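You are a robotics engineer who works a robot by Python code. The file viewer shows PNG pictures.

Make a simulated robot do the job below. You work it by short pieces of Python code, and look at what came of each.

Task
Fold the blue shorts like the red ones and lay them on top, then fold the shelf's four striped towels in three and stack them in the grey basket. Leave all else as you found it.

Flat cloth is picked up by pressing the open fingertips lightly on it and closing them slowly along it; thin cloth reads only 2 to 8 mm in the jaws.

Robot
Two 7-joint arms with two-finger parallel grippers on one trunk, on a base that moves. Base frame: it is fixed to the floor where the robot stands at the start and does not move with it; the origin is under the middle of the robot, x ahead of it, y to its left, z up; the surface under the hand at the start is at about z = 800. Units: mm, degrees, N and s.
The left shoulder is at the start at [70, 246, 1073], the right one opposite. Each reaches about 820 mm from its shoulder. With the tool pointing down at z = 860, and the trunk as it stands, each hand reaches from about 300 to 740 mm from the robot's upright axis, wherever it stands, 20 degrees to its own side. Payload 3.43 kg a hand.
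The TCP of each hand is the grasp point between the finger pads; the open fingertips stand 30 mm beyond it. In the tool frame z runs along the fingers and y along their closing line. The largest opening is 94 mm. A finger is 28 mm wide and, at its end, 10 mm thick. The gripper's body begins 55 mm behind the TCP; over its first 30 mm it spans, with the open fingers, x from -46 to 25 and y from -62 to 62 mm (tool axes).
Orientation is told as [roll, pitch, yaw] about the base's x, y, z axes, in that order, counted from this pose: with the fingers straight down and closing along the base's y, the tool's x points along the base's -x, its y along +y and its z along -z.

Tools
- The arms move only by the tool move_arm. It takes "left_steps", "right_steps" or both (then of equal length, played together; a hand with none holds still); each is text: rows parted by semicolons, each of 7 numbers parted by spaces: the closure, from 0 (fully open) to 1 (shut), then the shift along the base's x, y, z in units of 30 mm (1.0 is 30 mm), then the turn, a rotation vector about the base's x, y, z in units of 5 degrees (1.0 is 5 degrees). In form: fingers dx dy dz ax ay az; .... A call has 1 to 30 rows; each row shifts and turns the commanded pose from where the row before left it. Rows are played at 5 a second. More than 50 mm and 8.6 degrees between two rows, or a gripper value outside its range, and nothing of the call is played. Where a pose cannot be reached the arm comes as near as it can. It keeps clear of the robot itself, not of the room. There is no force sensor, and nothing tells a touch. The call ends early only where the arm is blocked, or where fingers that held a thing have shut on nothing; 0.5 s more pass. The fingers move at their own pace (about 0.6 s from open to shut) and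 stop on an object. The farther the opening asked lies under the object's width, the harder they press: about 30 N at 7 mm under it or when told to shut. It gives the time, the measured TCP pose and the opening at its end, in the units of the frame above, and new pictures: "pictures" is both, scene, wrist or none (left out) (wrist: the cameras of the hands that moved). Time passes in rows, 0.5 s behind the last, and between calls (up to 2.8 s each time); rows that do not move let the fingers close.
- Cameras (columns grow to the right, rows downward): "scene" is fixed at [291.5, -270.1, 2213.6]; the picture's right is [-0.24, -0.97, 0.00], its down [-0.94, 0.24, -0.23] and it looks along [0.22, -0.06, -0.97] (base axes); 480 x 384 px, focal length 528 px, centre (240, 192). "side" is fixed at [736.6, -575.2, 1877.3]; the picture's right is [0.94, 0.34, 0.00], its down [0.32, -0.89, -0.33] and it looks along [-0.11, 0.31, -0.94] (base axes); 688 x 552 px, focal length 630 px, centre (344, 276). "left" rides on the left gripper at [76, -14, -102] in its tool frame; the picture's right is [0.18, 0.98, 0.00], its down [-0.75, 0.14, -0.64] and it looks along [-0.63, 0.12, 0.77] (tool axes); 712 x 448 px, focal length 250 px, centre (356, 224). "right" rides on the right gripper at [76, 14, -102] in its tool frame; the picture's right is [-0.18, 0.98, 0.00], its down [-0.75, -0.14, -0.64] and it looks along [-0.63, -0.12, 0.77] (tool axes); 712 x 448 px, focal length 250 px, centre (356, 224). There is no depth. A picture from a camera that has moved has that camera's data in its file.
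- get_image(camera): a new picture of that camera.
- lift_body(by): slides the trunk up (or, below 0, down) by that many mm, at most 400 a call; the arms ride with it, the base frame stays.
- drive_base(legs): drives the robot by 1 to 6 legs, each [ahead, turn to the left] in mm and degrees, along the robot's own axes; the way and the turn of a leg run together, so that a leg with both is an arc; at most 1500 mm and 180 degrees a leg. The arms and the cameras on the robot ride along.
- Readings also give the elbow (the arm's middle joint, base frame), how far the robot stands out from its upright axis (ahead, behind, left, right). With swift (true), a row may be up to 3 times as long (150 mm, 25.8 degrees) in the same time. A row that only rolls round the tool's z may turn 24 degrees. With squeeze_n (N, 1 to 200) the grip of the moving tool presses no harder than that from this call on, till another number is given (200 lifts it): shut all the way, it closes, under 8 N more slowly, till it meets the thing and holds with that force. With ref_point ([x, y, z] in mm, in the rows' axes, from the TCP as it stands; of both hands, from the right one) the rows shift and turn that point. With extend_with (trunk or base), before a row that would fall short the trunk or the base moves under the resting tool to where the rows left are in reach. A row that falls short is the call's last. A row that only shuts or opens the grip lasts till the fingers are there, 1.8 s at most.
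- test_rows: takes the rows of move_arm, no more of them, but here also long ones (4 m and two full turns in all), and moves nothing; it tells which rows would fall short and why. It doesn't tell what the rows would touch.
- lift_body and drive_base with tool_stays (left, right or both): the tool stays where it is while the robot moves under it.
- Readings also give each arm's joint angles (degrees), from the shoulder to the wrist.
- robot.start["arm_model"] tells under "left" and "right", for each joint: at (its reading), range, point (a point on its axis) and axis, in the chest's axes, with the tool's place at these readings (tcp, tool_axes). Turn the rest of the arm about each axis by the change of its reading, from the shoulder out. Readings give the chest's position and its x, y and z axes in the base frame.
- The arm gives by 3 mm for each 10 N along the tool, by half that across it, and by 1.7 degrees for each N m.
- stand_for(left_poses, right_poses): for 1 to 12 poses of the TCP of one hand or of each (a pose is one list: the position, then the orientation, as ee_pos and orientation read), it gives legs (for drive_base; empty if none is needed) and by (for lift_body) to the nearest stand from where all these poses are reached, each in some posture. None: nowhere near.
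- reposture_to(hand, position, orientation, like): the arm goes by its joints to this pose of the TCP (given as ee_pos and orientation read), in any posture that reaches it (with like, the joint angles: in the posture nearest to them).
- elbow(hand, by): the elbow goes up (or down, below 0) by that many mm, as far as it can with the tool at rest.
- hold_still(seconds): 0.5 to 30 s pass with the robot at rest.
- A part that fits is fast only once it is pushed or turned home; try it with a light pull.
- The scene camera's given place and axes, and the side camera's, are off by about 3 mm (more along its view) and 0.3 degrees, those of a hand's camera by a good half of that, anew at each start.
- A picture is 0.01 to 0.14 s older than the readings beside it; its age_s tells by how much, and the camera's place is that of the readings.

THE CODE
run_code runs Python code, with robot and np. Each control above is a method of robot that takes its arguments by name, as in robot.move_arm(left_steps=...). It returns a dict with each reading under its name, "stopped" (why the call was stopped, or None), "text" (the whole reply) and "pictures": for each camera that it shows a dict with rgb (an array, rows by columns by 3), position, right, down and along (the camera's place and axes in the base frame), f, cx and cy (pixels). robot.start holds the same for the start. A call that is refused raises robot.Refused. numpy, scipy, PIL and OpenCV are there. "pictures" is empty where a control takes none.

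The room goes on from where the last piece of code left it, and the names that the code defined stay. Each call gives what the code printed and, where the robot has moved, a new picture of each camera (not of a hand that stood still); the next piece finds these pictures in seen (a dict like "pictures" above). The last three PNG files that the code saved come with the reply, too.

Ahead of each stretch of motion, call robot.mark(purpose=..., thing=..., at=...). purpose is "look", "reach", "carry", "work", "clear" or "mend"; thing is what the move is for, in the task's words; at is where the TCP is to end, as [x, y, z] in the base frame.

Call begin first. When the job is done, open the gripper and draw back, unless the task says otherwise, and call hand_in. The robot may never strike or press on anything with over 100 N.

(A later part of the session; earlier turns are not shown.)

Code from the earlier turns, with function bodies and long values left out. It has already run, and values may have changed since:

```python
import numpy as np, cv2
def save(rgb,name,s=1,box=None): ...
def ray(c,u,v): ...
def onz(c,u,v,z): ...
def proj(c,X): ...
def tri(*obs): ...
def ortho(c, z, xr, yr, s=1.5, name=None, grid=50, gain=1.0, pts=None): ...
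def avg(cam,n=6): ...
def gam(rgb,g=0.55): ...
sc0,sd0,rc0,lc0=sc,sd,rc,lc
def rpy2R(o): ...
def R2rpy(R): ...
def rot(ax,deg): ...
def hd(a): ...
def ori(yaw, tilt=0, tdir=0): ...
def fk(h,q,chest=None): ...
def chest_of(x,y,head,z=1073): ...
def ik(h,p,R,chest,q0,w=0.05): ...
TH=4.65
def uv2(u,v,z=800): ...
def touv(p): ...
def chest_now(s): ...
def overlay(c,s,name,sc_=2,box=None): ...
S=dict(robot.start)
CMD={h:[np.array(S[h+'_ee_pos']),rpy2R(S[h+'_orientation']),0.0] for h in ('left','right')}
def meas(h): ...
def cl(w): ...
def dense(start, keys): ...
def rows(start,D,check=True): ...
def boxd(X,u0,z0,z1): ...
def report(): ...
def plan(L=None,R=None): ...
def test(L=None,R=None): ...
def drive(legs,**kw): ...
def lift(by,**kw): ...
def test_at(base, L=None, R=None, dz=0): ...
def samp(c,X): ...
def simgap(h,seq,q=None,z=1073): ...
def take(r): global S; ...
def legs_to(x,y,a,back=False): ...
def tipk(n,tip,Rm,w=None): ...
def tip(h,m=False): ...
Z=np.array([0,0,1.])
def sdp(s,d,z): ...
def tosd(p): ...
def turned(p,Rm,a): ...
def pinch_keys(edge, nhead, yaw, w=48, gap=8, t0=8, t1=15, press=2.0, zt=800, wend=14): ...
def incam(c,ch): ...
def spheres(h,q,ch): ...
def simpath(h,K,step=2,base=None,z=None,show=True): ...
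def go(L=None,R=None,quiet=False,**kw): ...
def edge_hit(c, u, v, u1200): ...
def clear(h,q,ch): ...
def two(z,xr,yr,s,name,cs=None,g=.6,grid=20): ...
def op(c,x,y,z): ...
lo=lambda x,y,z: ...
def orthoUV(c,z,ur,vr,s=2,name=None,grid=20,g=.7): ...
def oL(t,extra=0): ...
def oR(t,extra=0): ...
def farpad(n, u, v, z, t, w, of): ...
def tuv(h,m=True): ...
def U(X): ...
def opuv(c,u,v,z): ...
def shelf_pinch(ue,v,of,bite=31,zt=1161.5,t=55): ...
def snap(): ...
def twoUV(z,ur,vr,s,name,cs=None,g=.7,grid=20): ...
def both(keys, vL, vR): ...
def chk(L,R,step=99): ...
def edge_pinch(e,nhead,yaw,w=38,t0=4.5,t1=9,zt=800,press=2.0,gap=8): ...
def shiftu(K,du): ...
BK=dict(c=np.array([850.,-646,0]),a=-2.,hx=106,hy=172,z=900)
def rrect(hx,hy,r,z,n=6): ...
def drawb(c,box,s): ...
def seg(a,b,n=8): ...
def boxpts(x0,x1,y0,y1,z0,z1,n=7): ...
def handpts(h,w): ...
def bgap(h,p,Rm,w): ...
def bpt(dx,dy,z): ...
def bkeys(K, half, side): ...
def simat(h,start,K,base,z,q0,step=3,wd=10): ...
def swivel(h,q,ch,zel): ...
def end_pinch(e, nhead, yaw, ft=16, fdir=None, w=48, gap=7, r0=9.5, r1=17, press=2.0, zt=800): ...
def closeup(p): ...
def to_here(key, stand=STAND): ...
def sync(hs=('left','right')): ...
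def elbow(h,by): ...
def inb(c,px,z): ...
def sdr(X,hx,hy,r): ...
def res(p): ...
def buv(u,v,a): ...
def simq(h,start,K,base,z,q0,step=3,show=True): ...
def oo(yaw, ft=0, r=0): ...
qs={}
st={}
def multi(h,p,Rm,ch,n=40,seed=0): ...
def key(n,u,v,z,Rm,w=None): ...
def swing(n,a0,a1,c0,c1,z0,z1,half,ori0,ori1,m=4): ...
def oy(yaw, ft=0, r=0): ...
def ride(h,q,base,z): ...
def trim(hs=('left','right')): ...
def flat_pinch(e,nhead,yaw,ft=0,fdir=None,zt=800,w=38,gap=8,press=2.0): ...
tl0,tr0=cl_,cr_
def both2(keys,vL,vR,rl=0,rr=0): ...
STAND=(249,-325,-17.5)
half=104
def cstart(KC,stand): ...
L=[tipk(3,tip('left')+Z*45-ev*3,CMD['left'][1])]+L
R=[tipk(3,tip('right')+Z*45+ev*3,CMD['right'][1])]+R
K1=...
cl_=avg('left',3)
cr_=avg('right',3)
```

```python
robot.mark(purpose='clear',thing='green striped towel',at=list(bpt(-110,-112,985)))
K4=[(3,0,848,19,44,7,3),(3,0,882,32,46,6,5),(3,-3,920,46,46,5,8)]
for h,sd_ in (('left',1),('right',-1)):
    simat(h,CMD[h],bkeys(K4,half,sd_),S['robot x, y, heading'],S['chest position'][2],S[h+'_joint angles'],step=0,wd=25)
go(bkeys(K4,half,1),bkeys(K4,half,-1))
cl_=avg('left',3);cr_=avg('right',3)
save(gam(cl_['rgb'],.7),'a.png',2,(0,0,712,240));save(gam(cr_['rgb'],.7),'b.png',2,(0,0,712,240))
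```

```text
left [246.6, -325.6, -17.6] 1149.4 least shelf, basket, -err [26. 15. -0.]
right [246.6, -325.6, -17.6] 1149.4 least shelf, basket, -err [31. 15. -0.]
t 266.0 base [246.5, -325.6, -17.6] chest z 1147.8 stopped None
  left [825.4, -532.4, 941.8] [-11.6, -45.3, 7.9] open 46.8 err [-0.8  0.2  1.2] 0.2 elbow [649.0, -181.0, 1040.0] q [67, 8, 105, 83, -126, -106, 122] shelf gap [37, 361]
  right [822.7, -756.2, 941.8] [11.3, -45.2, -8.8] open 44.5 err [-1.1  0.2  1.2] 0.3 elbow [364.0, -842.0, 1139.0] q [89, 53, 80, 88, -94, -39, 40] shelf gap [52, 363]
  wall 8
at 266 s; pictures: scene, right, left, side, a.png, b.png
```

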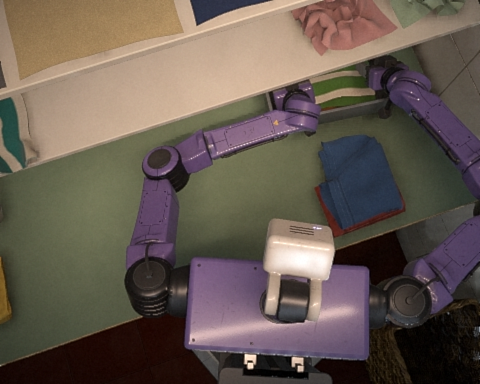

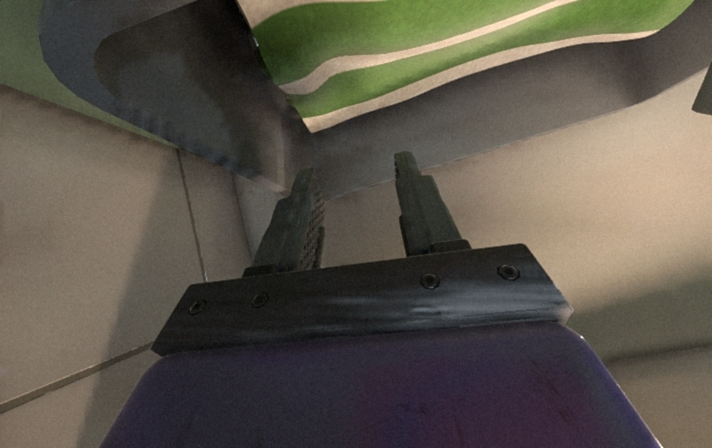

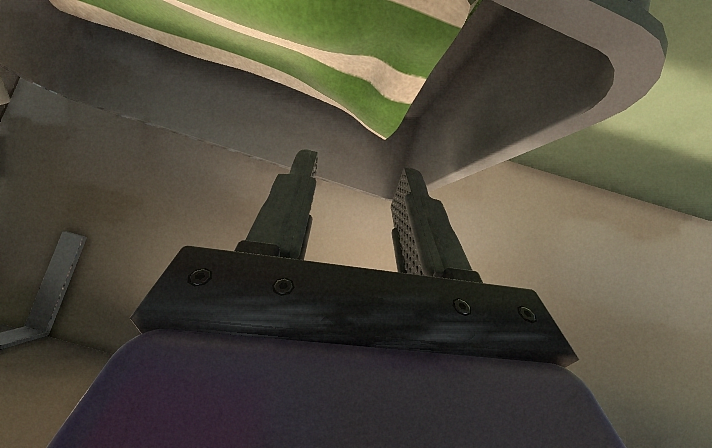

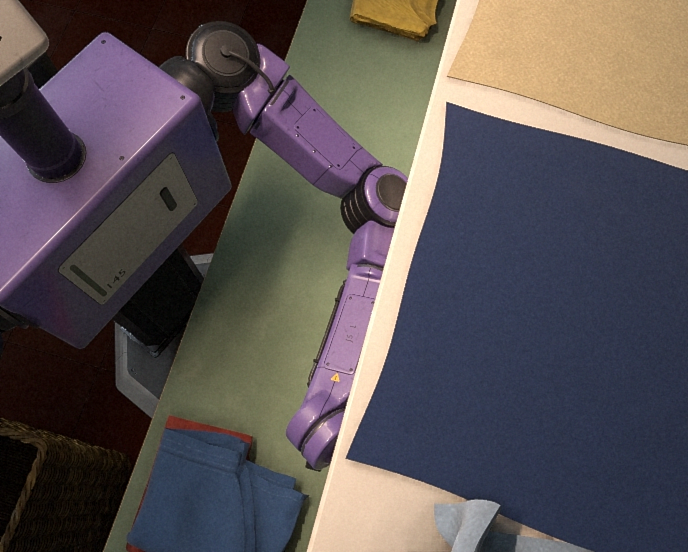

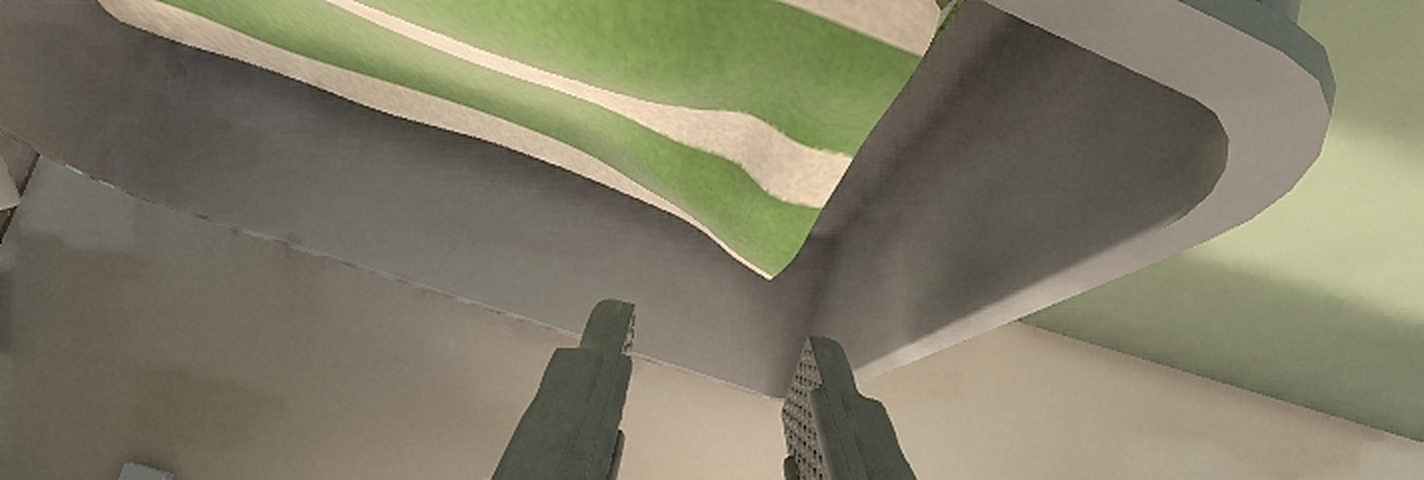

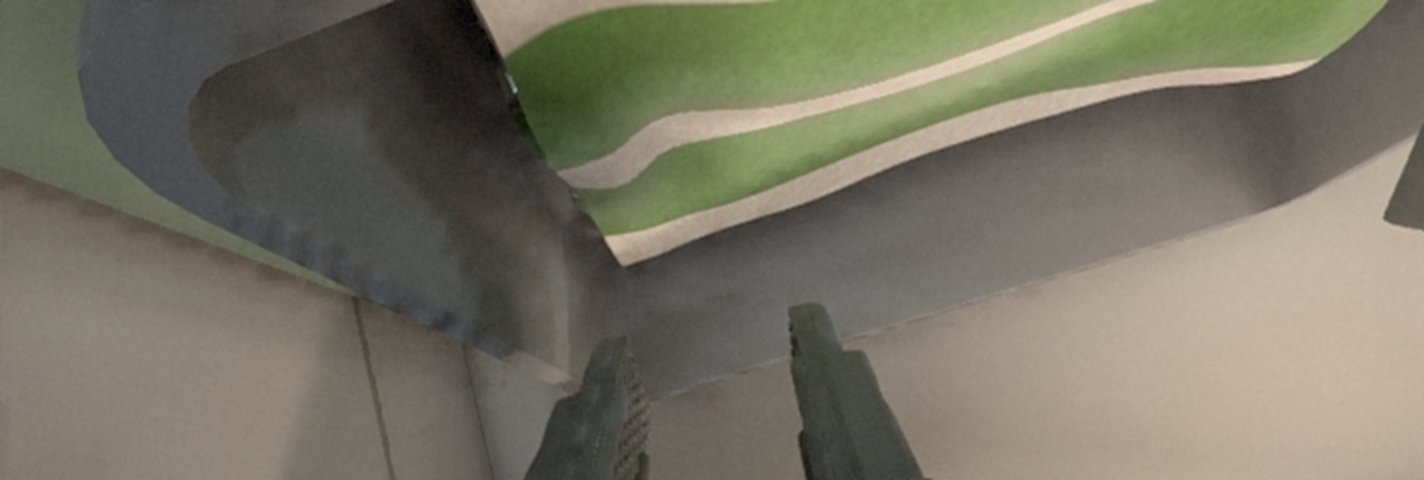

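```python
KO=[(2,-15,952,54,45,4,10),(3,-95,968,46,45,4,10),(3,-165,980,30,45,4,8)]
base=S['robot x, y, heading'];B1=buv(130,-50,0);print(B1,legs_to(*B1,back=True))
def sweep(legs,qs,z,base=None):
    x,y,a=base or S['robot x, y, heading'];G=[]
    for d,t in legs:
        n=int(max(abs(d)/20,abs(t)/3))+1
        for i in range(n):
            a+=t/n/2;x+=d/n*np.cos(np.radians(a));y+=d/n*np.sin(np.radians(a));a+=t/n/2
            G.append(sum([clear(h,qs[h],chest_of(x,y,a,z)) for h in qs],[]))
    print('drive ends',touv(np.array([x,y,0])).round(),round(a-TH,1),'least gaps',np.min(G,0));return (x,y,a)
for h,sd_ in (('left',1),('right',-1)):
    qs[h],st[h]=simq(h,CMD[h],bkeys(KO,half,sd_),base,1149,S[h+'_joint angles'],step=8)
sweep(legs_to(*B1,back=True),qs,1149)
print([clear(h,qs[h],chest_of(*B1,1255)) for h in qs])
P1={'left':[key(7,600,-70,1150,oy(0,24,0),38),key(7,690,10,1198,oy(0,18,-4.5))],
    'right':[key(7,610,-290,1150,oy(55,20,-4),38),key(7,600,-230,1195,oy(105,14,-5))]}
for h in P1: simq(h,ride(h,qs[h],B1,1255),P1[h],B1,1255,qs[h],step=2)
for p in [(150,170),(200,330),(215,470),(245,540),(275,600),(235,640),(180,685),(85,715)]:
    print(p,U(onz(sc0,p[0]/7,70+p[1]/7,1164)).round())
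print(tri((tl0,490+172/5,482/5),(tr0,180+640/7,170+305/7)))
```

```text
(np.float64(133.62554394763322), np.float64(-39.2964884525213), 4.65) [[0, np.float64(-50.9)], [np.float64(-307.8), 0], [0, np.float64(73.1)]]
  8 [ 640. -589.  980.] err 0 0 reach 439 elbow [ 617. -258. 1031.] gap [70, 295] [63, 2, 115, 102, -86, -150, 155]
left least lower, top, -err, -ang, joint margin [ 43. 295.  -0.  -0.  14.]
  8 [ 620. -804.  980.] err 0 0 reach 388 elbow [ 180. -889. 1162.] gap [99, 306] [100, 76, 83, 115, -73, -71, 45]
right least lower, top, -err, -ang, joint margin [ 60. 306.  -0.  -0.  29.]
drive ends [130. -50.] -0.0 least gaps [ 65 300  42 279]
[[95, 222], [25, 180]]
  2 [ 609. -109. 1098.] err 0 0 reach 433 elbow [ 470.  188. 1146.] gap [101, 210] [65, 4, 116, 104, -80, -152, 153]
  4 [ 605.  -95. 1119.] err 0 0 reach 427 elbow [ 477.  203. 1166.] gap [112, 190] [69, 7, 117, 105, -70, -154, 150]
  6 [ 601.  -78. 1141.] err 0 0 reach 422 elbow [ 482.  219. 1188.] gap [125, 169] [74, 10, 118, 107, -61, -155, 146]
  8 [ 607.  -59. 1158.] err 0 0 reach 426 elbow [ 484.  234. 1206.] gap [129, 145] [77, 13, 119, 106, -54, -156, 144]
  10 [ 636.  -32. 1175.] err 0 0 reach 448 elbow [ 484.  244. 1219.] gap [118, 105] [80, 15, 121, 100, -50, -158, 139]
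  12 [ 670.   -5. 1189.] err 0 0 reach 475 elbow [ 485.  247. 1227.] gap [114, 65] [81, 15, 124, 93, -49, -161, 133]
  14 [ 690.   10. 1198.] err 0 0 reach 492 elbow [ 486.  246. 1232.] gap [115, 43] [82, 15, 125, 88, -48, -163, 130]
left least lower, top, -err, -ang, joint margin [97. 43. -0. -0.  1.]
  2 [ 661. -317. 1098.] err 0 0 reach 378 elbow [ 300. -569. 1272.] gap [40, 169] [102, 75, 84, 117, -70, -77, 42]
  4 [ 638. -307. 1119.] err 0 0 reach 364 elbow [ 304. -567. 1280.] gap [69, 154] [105, 74, 85, 120, -66, -87, 38]
  6 [ 616. -295. 1141.] err 0 0 reach 352 elbow [ 314. -561. 1292.] gap [98, 142] [109, 71, 86, 123, -61, -97, 34]
  8 [ 608. -282. 1158.] err 0 0 reach 353 elbow [ 327. -554. 1302.] gap [115, 132] [111, 68, 87, 123, -56, -103, 25]
  10 [ 604. -261. 1173.] err 0 0 reach 363 elbow [ 344. -543. 1310.] gap [128, 118] [111, 64, 89, 121, -51, -106, 12]
  12 [ 602. -241. 1187.] err 0 0 reach 374 elbow [ 360. -530. 1318.] gap [140, 105] [111, 59, 91, 118, -46, -110, 0]
  14 [ 600. -230. 1195.] err 0 0 reach 382 elbow [ 371. -522. 1323.] gap [147, 98] [111, 57, 93, 116, -43, -112, -7]
right least lower, top, -err, -ang, joint margin [30. 98. -0. -0. 21.]
(150, 170) [ 854.    2. 1164.]
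(200, 330) [ 798.    0. 1164.]
(215, 470) [ 753.    6. 1164.]
(245, 540) [ 729.    3. 1164.]
(275, 600) [ 7.080e+02 -1.000e+00  1.164e+03]
(235, 640) [ 700.   13. 1164.]
(180, 685) [ 692.   32. 1164.]
(85, 715) [ 691.   60. 1164.]
(array([ 728.2,   65.5, 1166.8]), [2.1, 2.1])
at 266 s; pictures: none, as the robot has not moved
```

```python
KOr=KO[:2]+[(4,-215,985,28,45,-10,4)];KOl=KO[:2]+[(4,-170,980,32,45,20,8)]
L,R=bkeys(KOl,half,1),bkeys(KOr,half,-1)
for h,K in (('left',L),('right',R)): qs[h],st[h]=simq(h,CMD[h],K,base,1149,S[h+'_joint angles'],step=0)
sweep(legs_to(*B1,back=True),qs,1149);print([clear(h,qs[h],chest_of(*B1,1255)) for h in qs])
robot.mark(purpose='clear',thing='green striped towel',at=list(R[-1][1]))
go(L,R,quiet=True)
robot.mark(purpose='reach',thing='teal striped towel',at=list(uv2(690,10,1225)))
drive(legs_to(*B1,back=True))
g=[clear(h,S[h+'_joint angles'],chest_of(*S['robot x, y, heading'],1255)) for h in qs];print(g);assert np.min(g)>35
lift(105)
print(touv(np.array(S['robot x, y, heading'])),tuv('left'),tuv('right'))
```

```text
left least lower, top, -err, -ang, joint margin [ 43. 303.  -0.  -0.  11.]
right least lower, top, -err, -ang, joint margin [ 60. 318.  -0.  -0.  18.]
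drive ends [130. -50.] -0.0 least gaps [ 64 307  82 288]
[[108, 235], [75, 196]]
t 276.0 base [135.8, -35.5, 5.6] chest z 1148.6 stopped None
  left [596.2, -49.0, 1005.9] [-9.2, -31.9, 27.5] open 43.9 err [0. 0. 0.] 0.0 elbow [452.0, 241.0, 1039.0] q [66, 6, 112, 107, -83, -151, 160] shelf gap [110, 319]
  right [642.2, -272.8, 1012.4] [4.5, -28.1, 20.5] open 44.5 err [0. 0. 0.] 0.0 elbow [323.1, -551.0, 1160.1] q [104, 83, 81, 126, -73, -78, 52] shelf gap [74, 283]
  wall 4
[[105, 233], [70, 191]]
t 277.9 base [135.8, -35.5, 5.6] chest z 1254.3 stopped None
  left [596.6, -49.2, 1110.4] [-9.2, -31.8, 27.4] open 43.9 err [0. 0. 0.] 0.0 elbow [452.0, 241.0, 1144.0] q [66, 6, 112, 107, -83, -151, 160] shelf gap [103, 233]
  right [642.4, -272.8, 1116.8] [4.5, -28.0, 20.4] open 44.5 err [0. 0. 0.] 0.0 elbow [324.0, -551.0, 1265.0] q [103, 83, 82, 126, -74, -78, 52] shelf gap [67, 192]
[132.47507542 -46.39228807] [ 606.9  -95.8 1085.2] [ 631.  -317.9 1090.4]
at 278 s; pictures: scene, right, left, side
```

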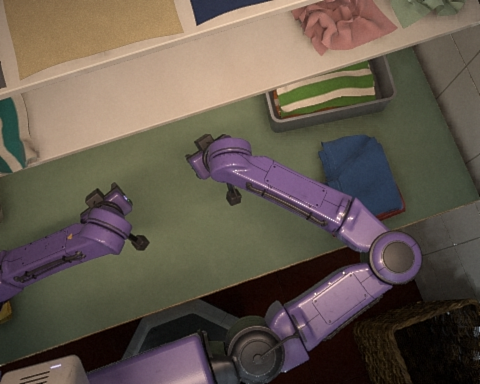

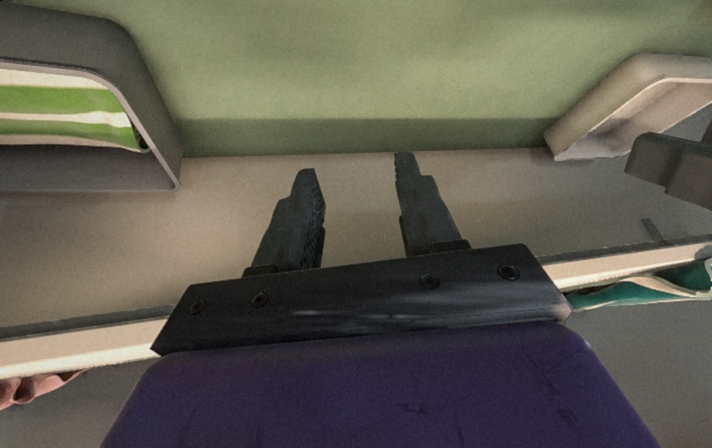

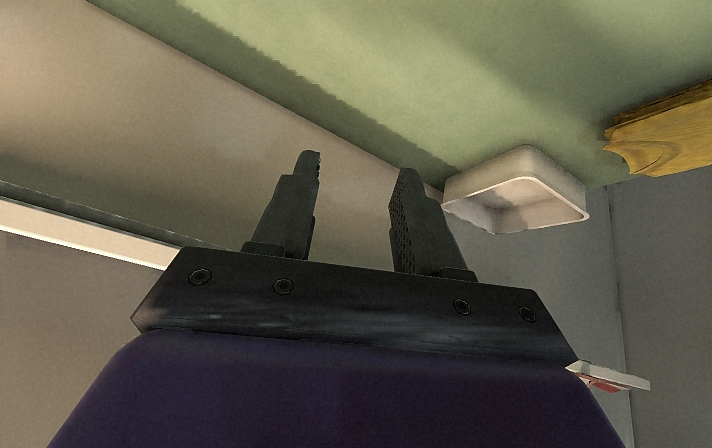

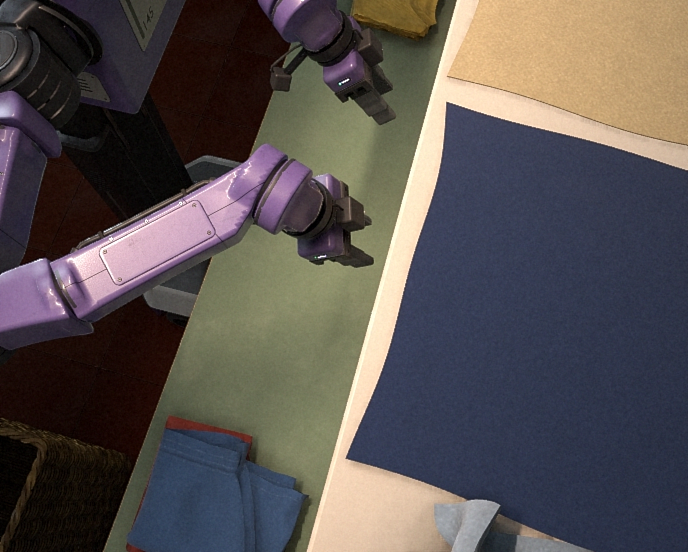

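```python
P1={'left':[key(7,605,-60,1160,oy(0,24,0),38),key(8,680,-2,1200,oy(0,18,-4.5))],
    'right':[key(7,605,-270,1150,oy(60,20,-4),38),key(8,610,-205,1195,oy(115,14,-5))]}
assert chk(P1['left'],P1['right'],5)
go(P1['left'],P1['right'])
cl_=avg('left',4);cr_=avg('right',4);sc=avg('scene',4)
save(gam(cl_['rgb'],.8),'a.png',3,(250,60,712,330));save(gam(cr_['rgb'],.7),'b.png',4,(0,130,330,380))
```

```text
test 15 rows: every row is in reach
5 [ 596.  -25. 1165.] err 0 0 reach 418 elbow [ 462.  263. 1185.] gap [121, 173] [74, 9, 117, 107, -63, -155, 149]
10 [ 620.   14. 1207.] err 0 0 reach 445 elbow [ 465.  284. 1225.] gap [126, 108] [81, 13, 120, 101, -49, -157, 140]
15 [ 669.   50. 1228.] err 0 0 reach 490 elbow [ 467.  282. 1239.] gap [120, 47] [84, 13, 123, 88, -47, -162, 132]
left least gap [104  47]
5 [ 621. -239. 1159.] err 0 0 reach 333 elbow [ 359. -536. 1286.] gap [97, 156] [109, 74, 85, 127, -63, -95, 38]
10 [ 616. -195. 1199.] err 0 0 reach 357 elbow [ 402. -504. 1311.] gap [125, 119] [111, 63, 90, 122, -51, -106, 11]
15 [ 618. -158. 1224.] err 0 0 reach 387 elbow [ 435. -472. 1324.] gap [143, 89] [110, 53, 94, 115, -44, -113, -14]
right least gap [69 89]
t 281.4 base [135.7, -35.6, 5.6] chest z 1253.8 stopped None
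  left [667.6, 50.8, 1229.1] [4.7, -18.3, 3.0] open 38.0 err [-1.3  0.6  0.7] 0.4 elbow [458.0, 305.0, 1285.0] q [94, 18, 110, 89, -53, -139, 117] shelf gap [121, 48]
  right [617.6, -158.0, 1225.1] [-14.6, 1.3, 119.0] open 38.5 err [ 0.  -0.   1.1] 0.2 elbow [433.0, -472.0, 1328.0] q [112, 53, 92, 115, -43, -112, -14] shelf gap [144, 88]
  wall 3
at 281 s; pictures: scene, right, left, side, a.png, b.png
```

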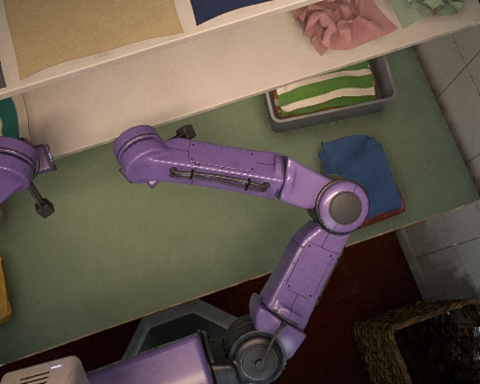

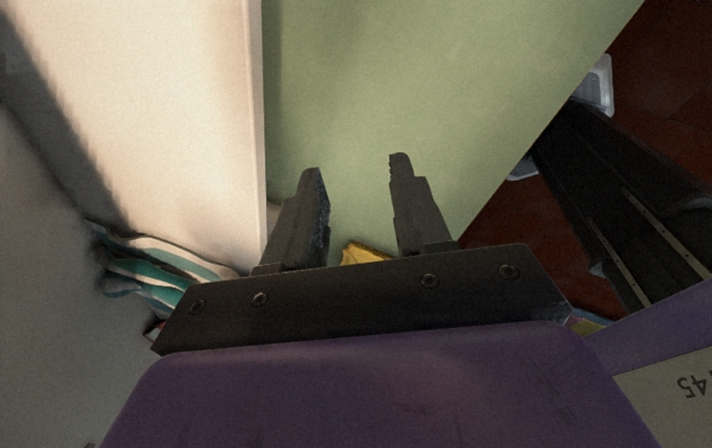

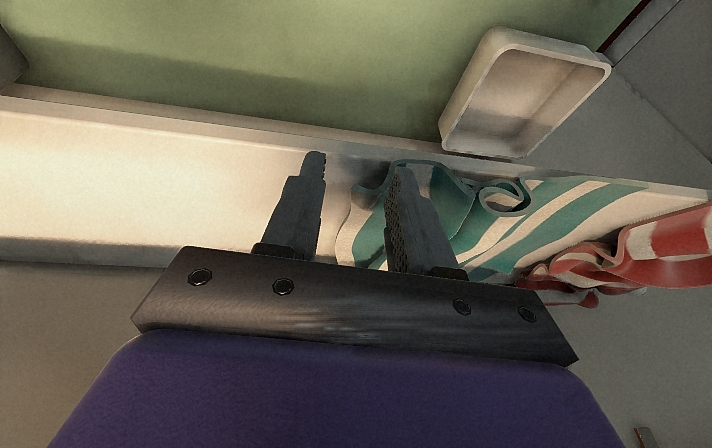

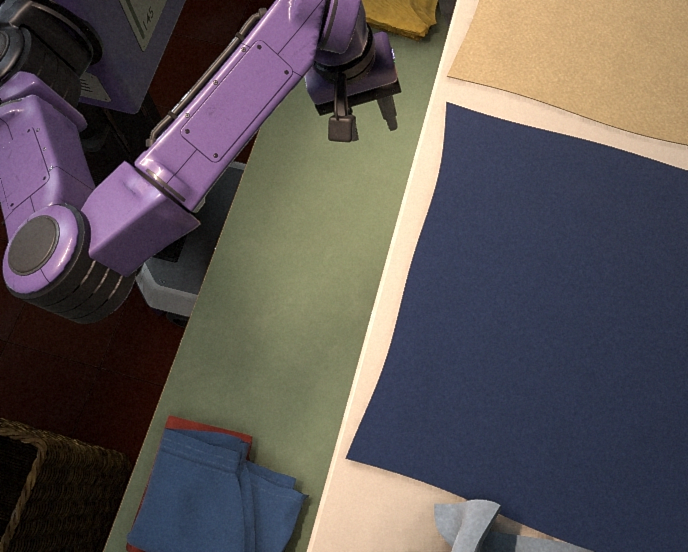

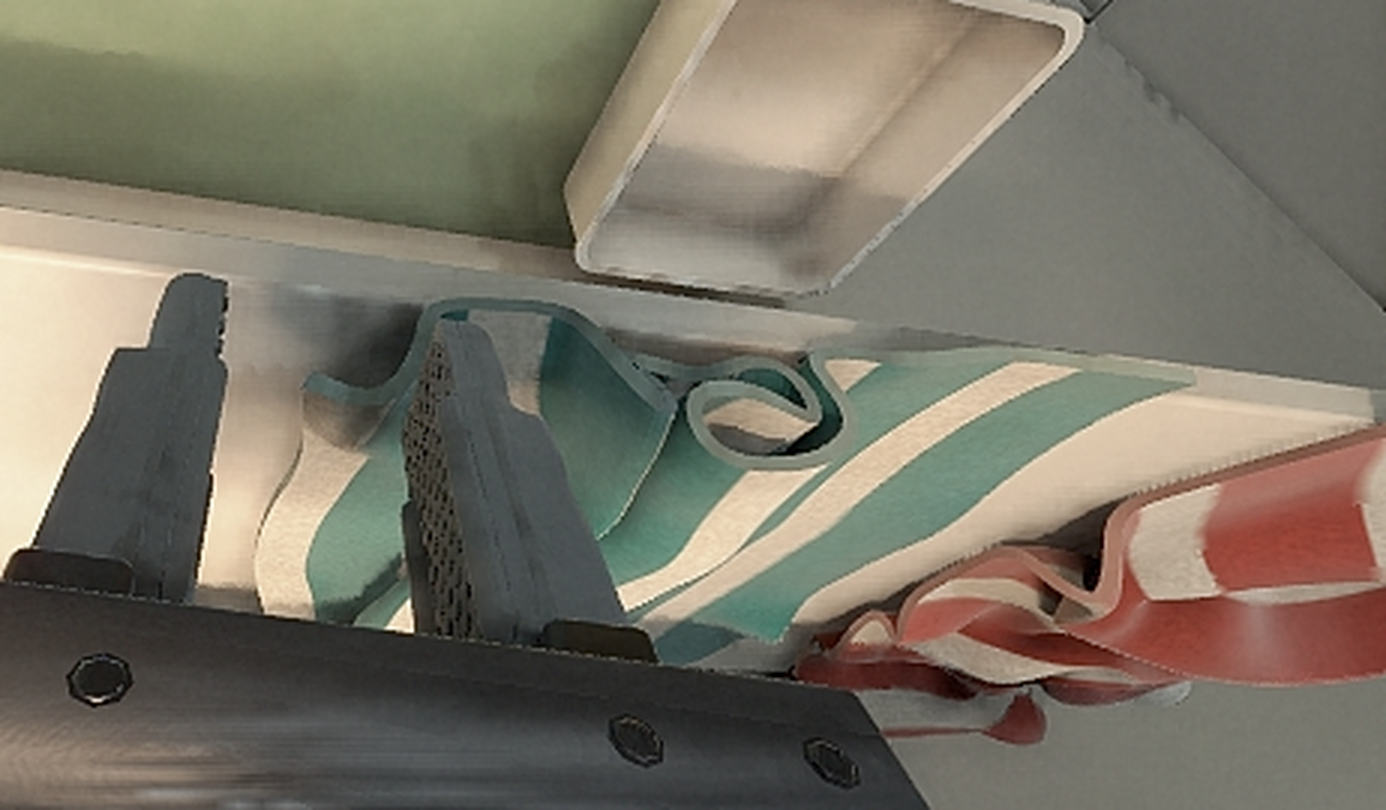

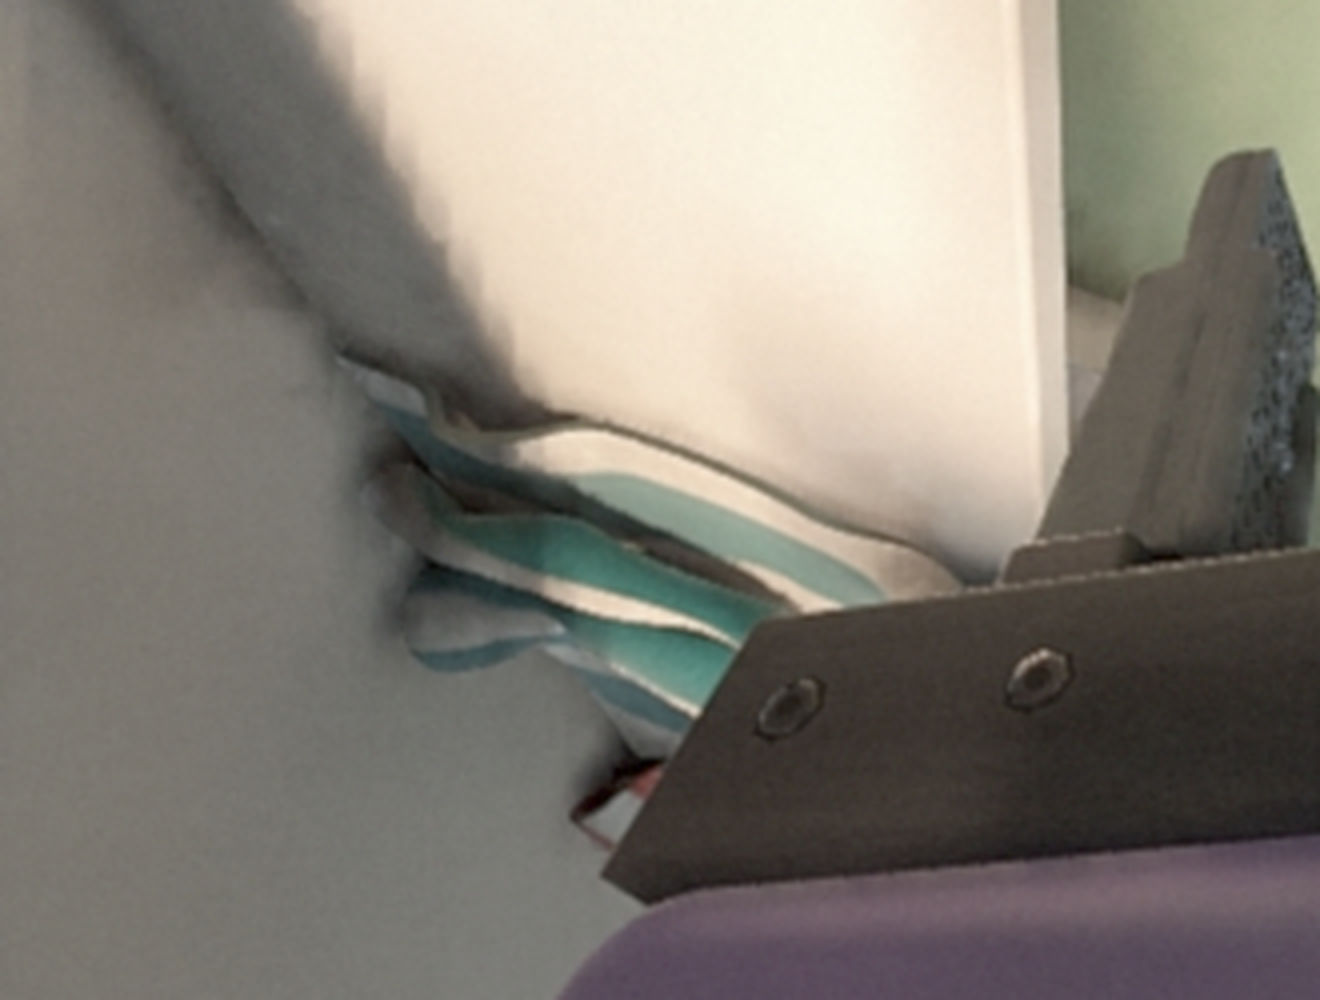

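```python
tl1=cl_
save(gam(cl_['rgb'],.8),'a.png',10,(325,150,425,275))
save(gam(tl0['rgb'],.8),'b.png',12,(510,50,600,135))
scT=avg('scene',1)
for name,o in dict(corner=[(cl_,352,187.5),(tl0,524.3,96.4)],corner_sc=[(cl_,352,187.5),(sc0,39.3,155.7)],apex=[(cl_,372,191.5),(tl0,533,81)],foot=[(cl_,392,163),(tl0,521.5,68)]).items():
    X,e=tri(*o);print(name,U(X).round(1),e)
for p in [(351,205),(349,216),(341,227),(336,240),(336,255)]:
    print(p,U(onz(cl_,*p,1164)).round(1),U(onz(cl_,*p,1172)).round(1))
```

```text
corner [ 669.6   -4.1 1213. ] [1.3, 1.3]
corner_sc [ 699.5   -3.6 1186.3] [3.6, 3.6]
apex [ 737.9   26.6 1160.1] [2.8, 2.8]
foot [ 695.4   30.6 1164.5] [1.1, 1.1]
(351, 205) [ 752.9    7.6 1164. ] [ 741.9    5.8 1172. ]
(349, 216) [ 771.7    8.6 1164. ] [ 759.6    6.7 1172. ]
(341, 227) [ 794.2    3.3 1164. ] [ 780.8    1.8 1172. ]
(336, 240) [8.246e+02 1.100e+00 1.164e+03] [ 8.094e+02 -3.000e-01  1.172e+03]
(336, 255) [ 866.8    5.6 1164. ] [ 849.1    3.9 1172. ]
at 281 s; pictures: a.png, b.png
```

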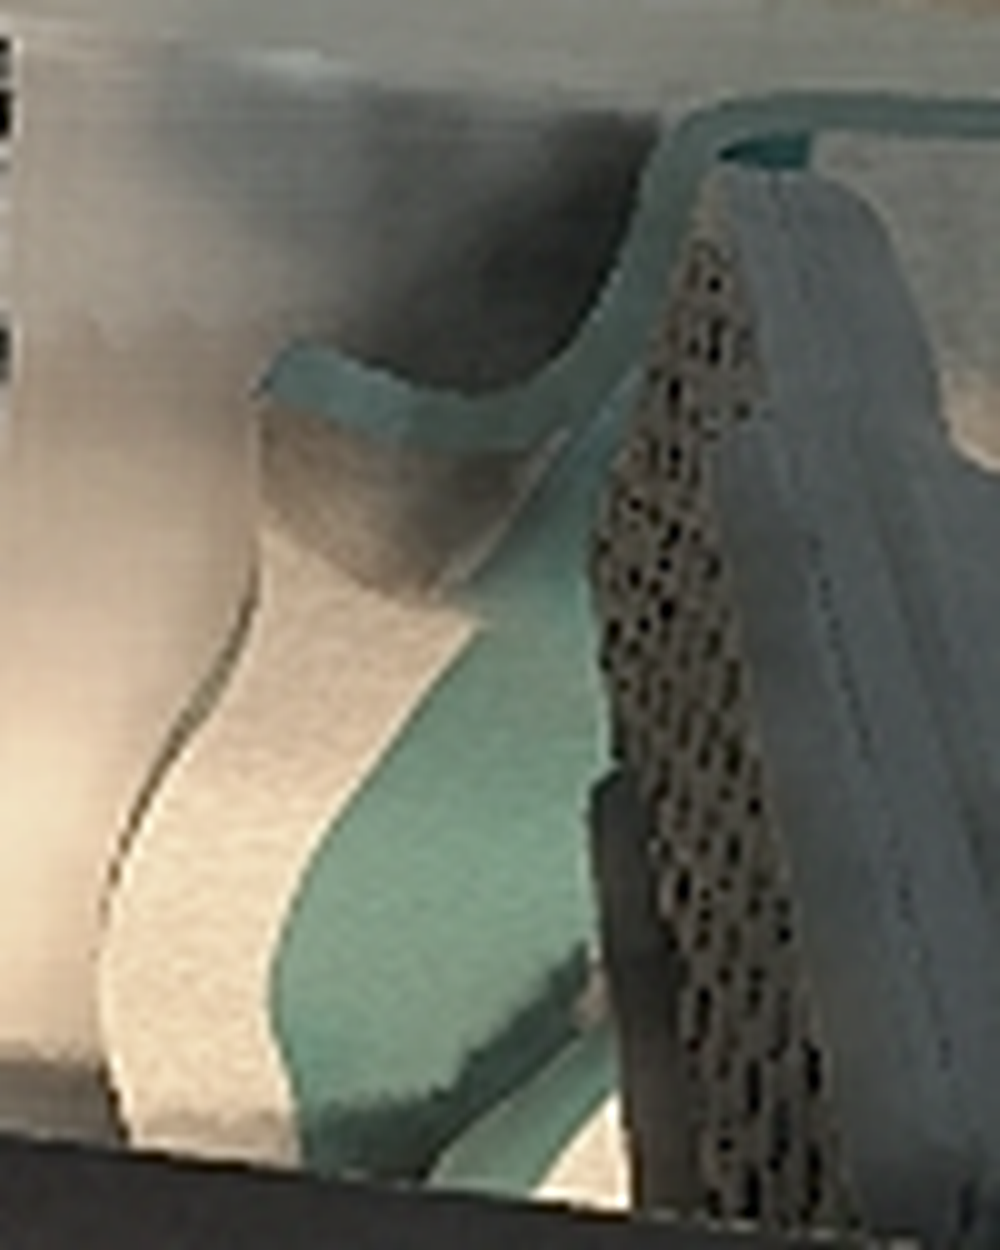

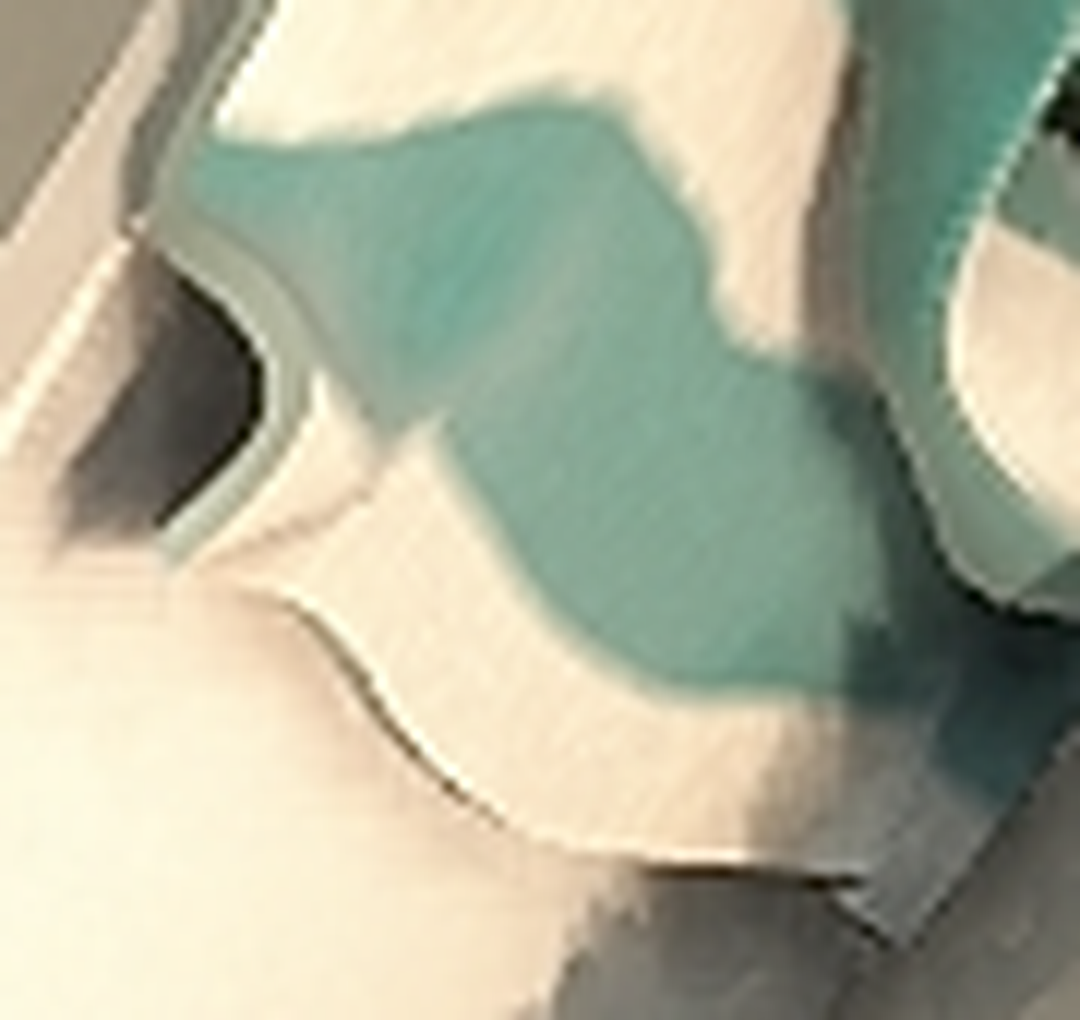

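```python
trim()
dL,cL_=flat_pinch(uv2(736,5),TH-86,TH+4,ft=12,fdir=TH+4,zt=1161,w=42,press=3)
print([U(k_[1]+30*k_[2][:,2]).round(1) for k_ in dL+cL_])
L=[key(4,735,14,1193,oy(4,17,-4.5),42)]+dL+cL_+[key(3,720,24,1179,oy(4,12,-9))]
assert chk(L,None,3)
robot.mark(purpose='reach',thing='teal striped towel',at=list(cL_[-1][1]))
go(L[:3],None,quiet=True);print(tuv('left'),meas('left')[0]-CMD['left'][0])
cl_=avg('left',1);save(gam(cl_['rgb'],.7),'a.png',5,(260,90,460,250))
```

```text
[array([ 737.1,   18.1, 1170.2]), array([ 737.1,   18.1, 1163.2]), array([ 736.3,   30.1, 1162.9]), array([ 736.3,   30.1, 1162.9]), array([ 736.3,   30.1, 1162.9])]
test 20 rows: every row is in reach
3 [ 712.   66. 1224.] err 0 0 reach 524 elbow [ 464.  290. 1275.] gap [110, 30] [92, 15, 113, 78, -59, -138, 110]
6 [ 727.   74. 1207.] err 0 0 reach 544 elbow [ 467.  278. 1270.] gap [93, 42] [91, 13, 113, 70, -59, -138, 107]
9 [ 727.   75. 1192.] err 0 0 reach 546 elbow [ 468.  278. 1263.] gap [79, 55] [90, 12, 112, 70, -59, -138, 107]
12 [ 726.   81. 1192.] err 0 0 reach 547 elbow [ 467.  277. 1268.] gap [77, 57] [91, 12, 110, 70, -58, -140, 108]
15 [ 726.   84. 1192.] err 0 0 reach 547 elbow [ 467.  277. 1271.] gap [75, 58] [91, 12, 109, 69, -57, -141, 108]
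18 [ 721.   82. 1196.] err 0 0 reach 544 elbow [ 467.  279. 1274.] gap [80, 53] [92, 13, 109, 71, -55, -142, 109]
20 [ 710.   77. 1208.] err 0 0 reach 536 elbow [ 465.  285. 1282.] gap [92, 41] [94, 14, 108, 74, -52, -142, 112]
left least gap [75 30]
[ 737.1   18.1 1165.3] [-0.17405962  0.0111668   2.05995361]
at 284 s; pictures: scene, left, side, a.png
```

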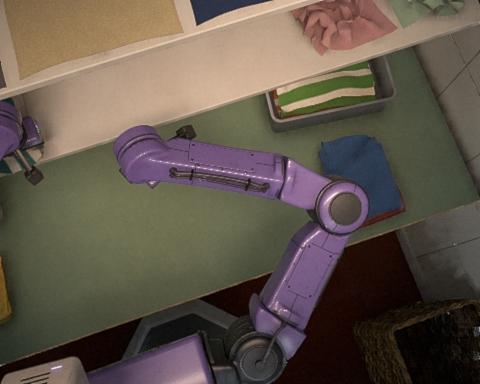

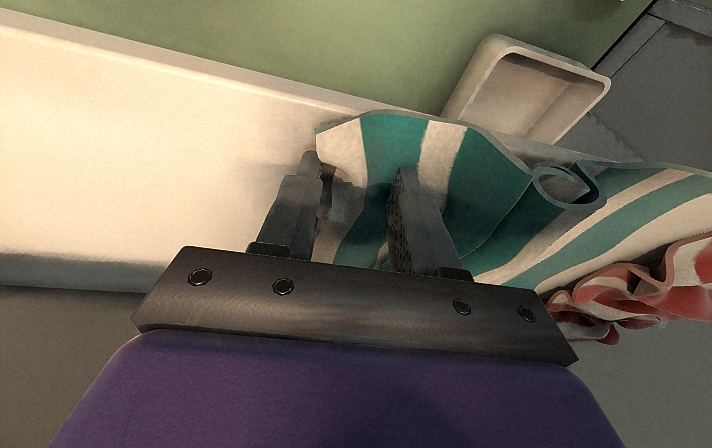

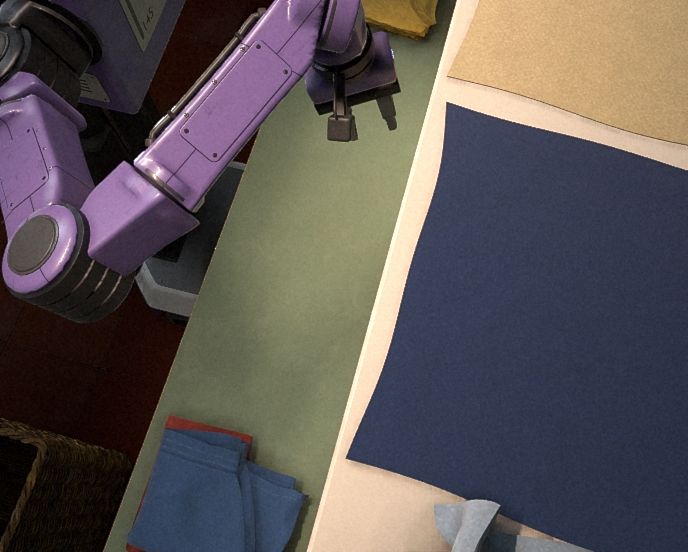

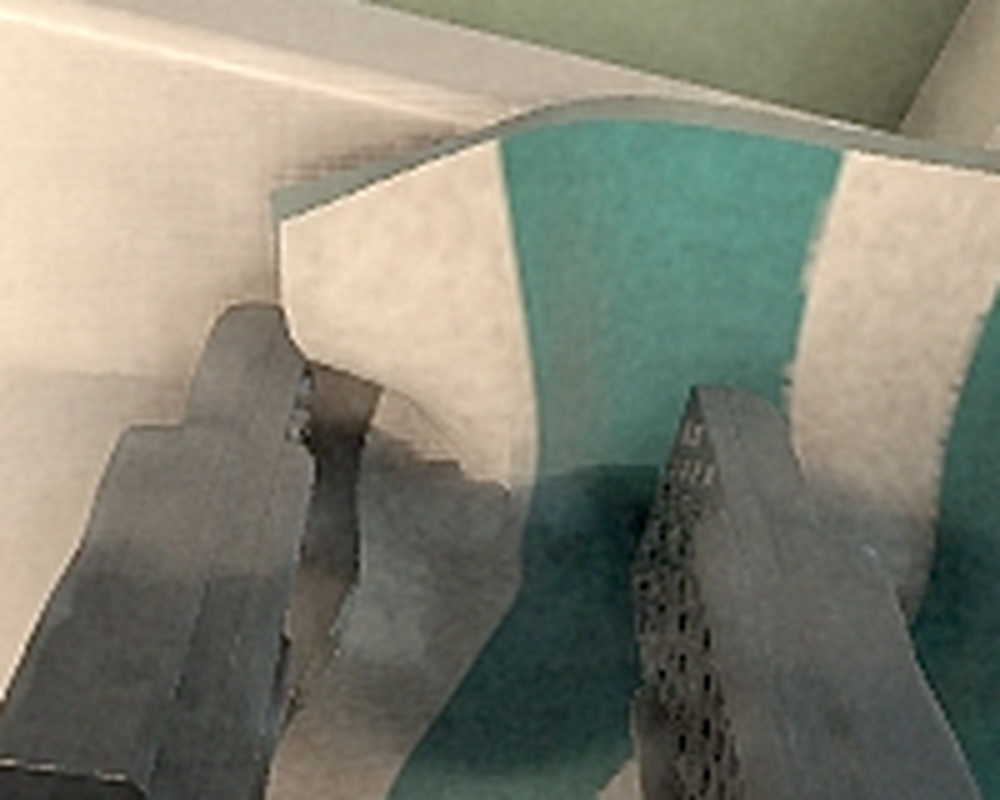

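```python
go(L[3:],None)
cl_=avg('left',2);save(gam(cl_['rgb'],.7),'a.png',5,(260,90,460,250))
```

```text
t 291.6 base [135.8, -35.6, 5.6] chest z 1254.1 stopped None
  left [710.9, 77.2, 1207.5] [8.4, -12.5, 6.8] open 4.7 err [ 1.1 -0.  -0.5] 0.1 elbow [464.0, 286.0, 1288.0] q [95, 14, 106, 74, -52, -140, 111] shelf gap [92, 42]
  right [617.8, -157.5, 1224.8] [-14.6, 1.3, 118.9] open 38.5 err [ 0.2  0.5 -0.3] 0.2 elbow [433.0, -471.0, 1329.0] q [112, 53, 92, 115, -44, -112, -14] shelf gap [143, 88]
  wall 13
at 292 s; pictures: scene, left, side, a.png
```

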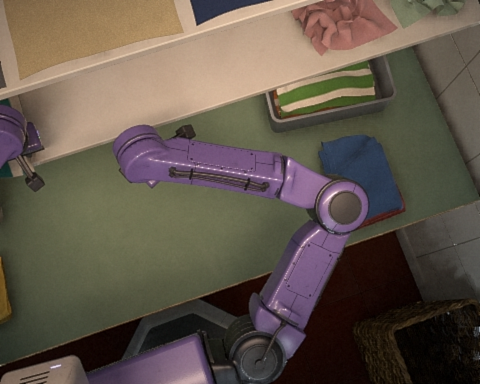

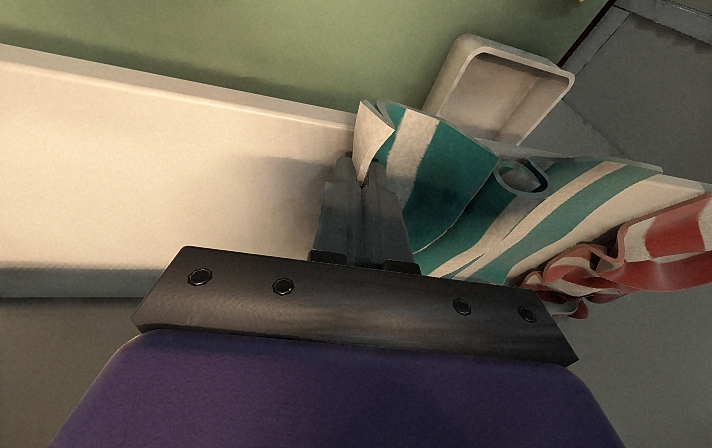

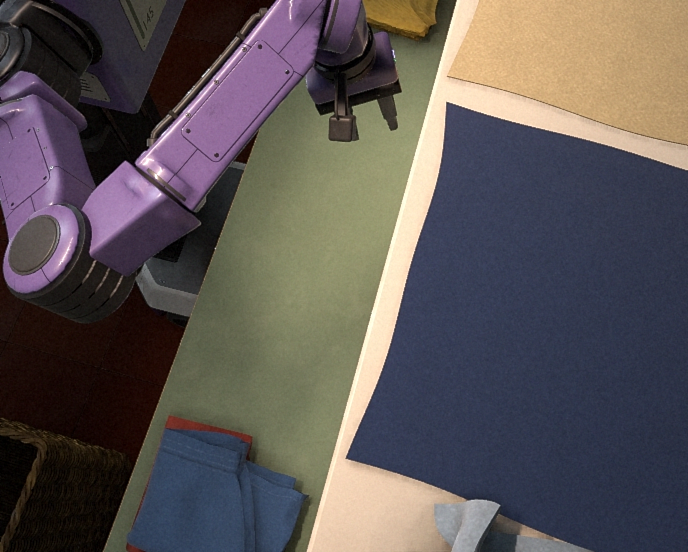

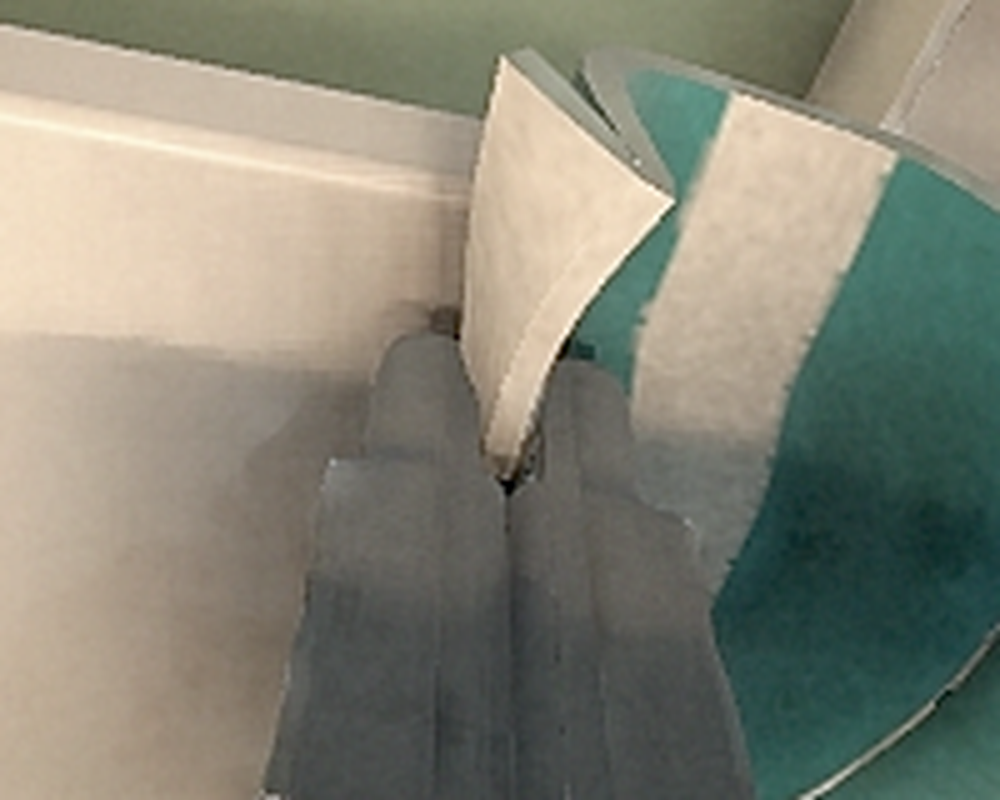

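```python
L=[key(11,550,16,1180,oy(4,12,-9))]
R=[key(11,715,-142,1186,oy(165,12,-5))]
assert chk(L,R)
robot.mark(purpose='carry',thing='teal striped towel',at=list(L[-1][1]))
go(L,R)
cr_=avg('right',4);sc=avg('scene',4);save(gam(cr_['rgb'],.6),'a.png',2)
orthoUV(sc,1164,(560,860),(-180,120),3,'b.png')
```

```text
test 11 rows: every row is in reach
11 [ 541.   55. 1209.] err 0 0 reach 398 elbow [ 431.  346. 1335.] gap [168, 142] [107, 27, 98, 112, -33, -135, 137]
left least gap [92 42]
11 [ 718.  -87. 1215.] err 0 0 reach 502 elbow [ 501. -373. 1304.] gap [98, 33] [100, 31, 101, 85, -51, -117, -70]
right least gap [98 33]
t 294.4 base [135.8, -35.6, 5.6] chest z 1253.4 stopped None
  left [541.1, 55.2, 1208.7] [8.4, -12.5, 6.8] open 4.7 err [ 0.1 -0.3 -0.3] 0.1 elbow [431.0, 345.0, 1333.0] q [106, 27, 98, 112, -33, -135, 138] shelf gap [168, 142]
  right [717.9, -86.8, 1215.0] [-8.0, 10.0, 168.3] open 38.5 err [-0.2 -0.2 -0.2] 0.3 elbow [500.0, -373.0, 1305.0] q [100, 31, 100, 85, -50, -117, -70] shelf gap [98, 33]
  wall 6
at 295 s; pictures: scene, right, left, side, a.png, b.png
```

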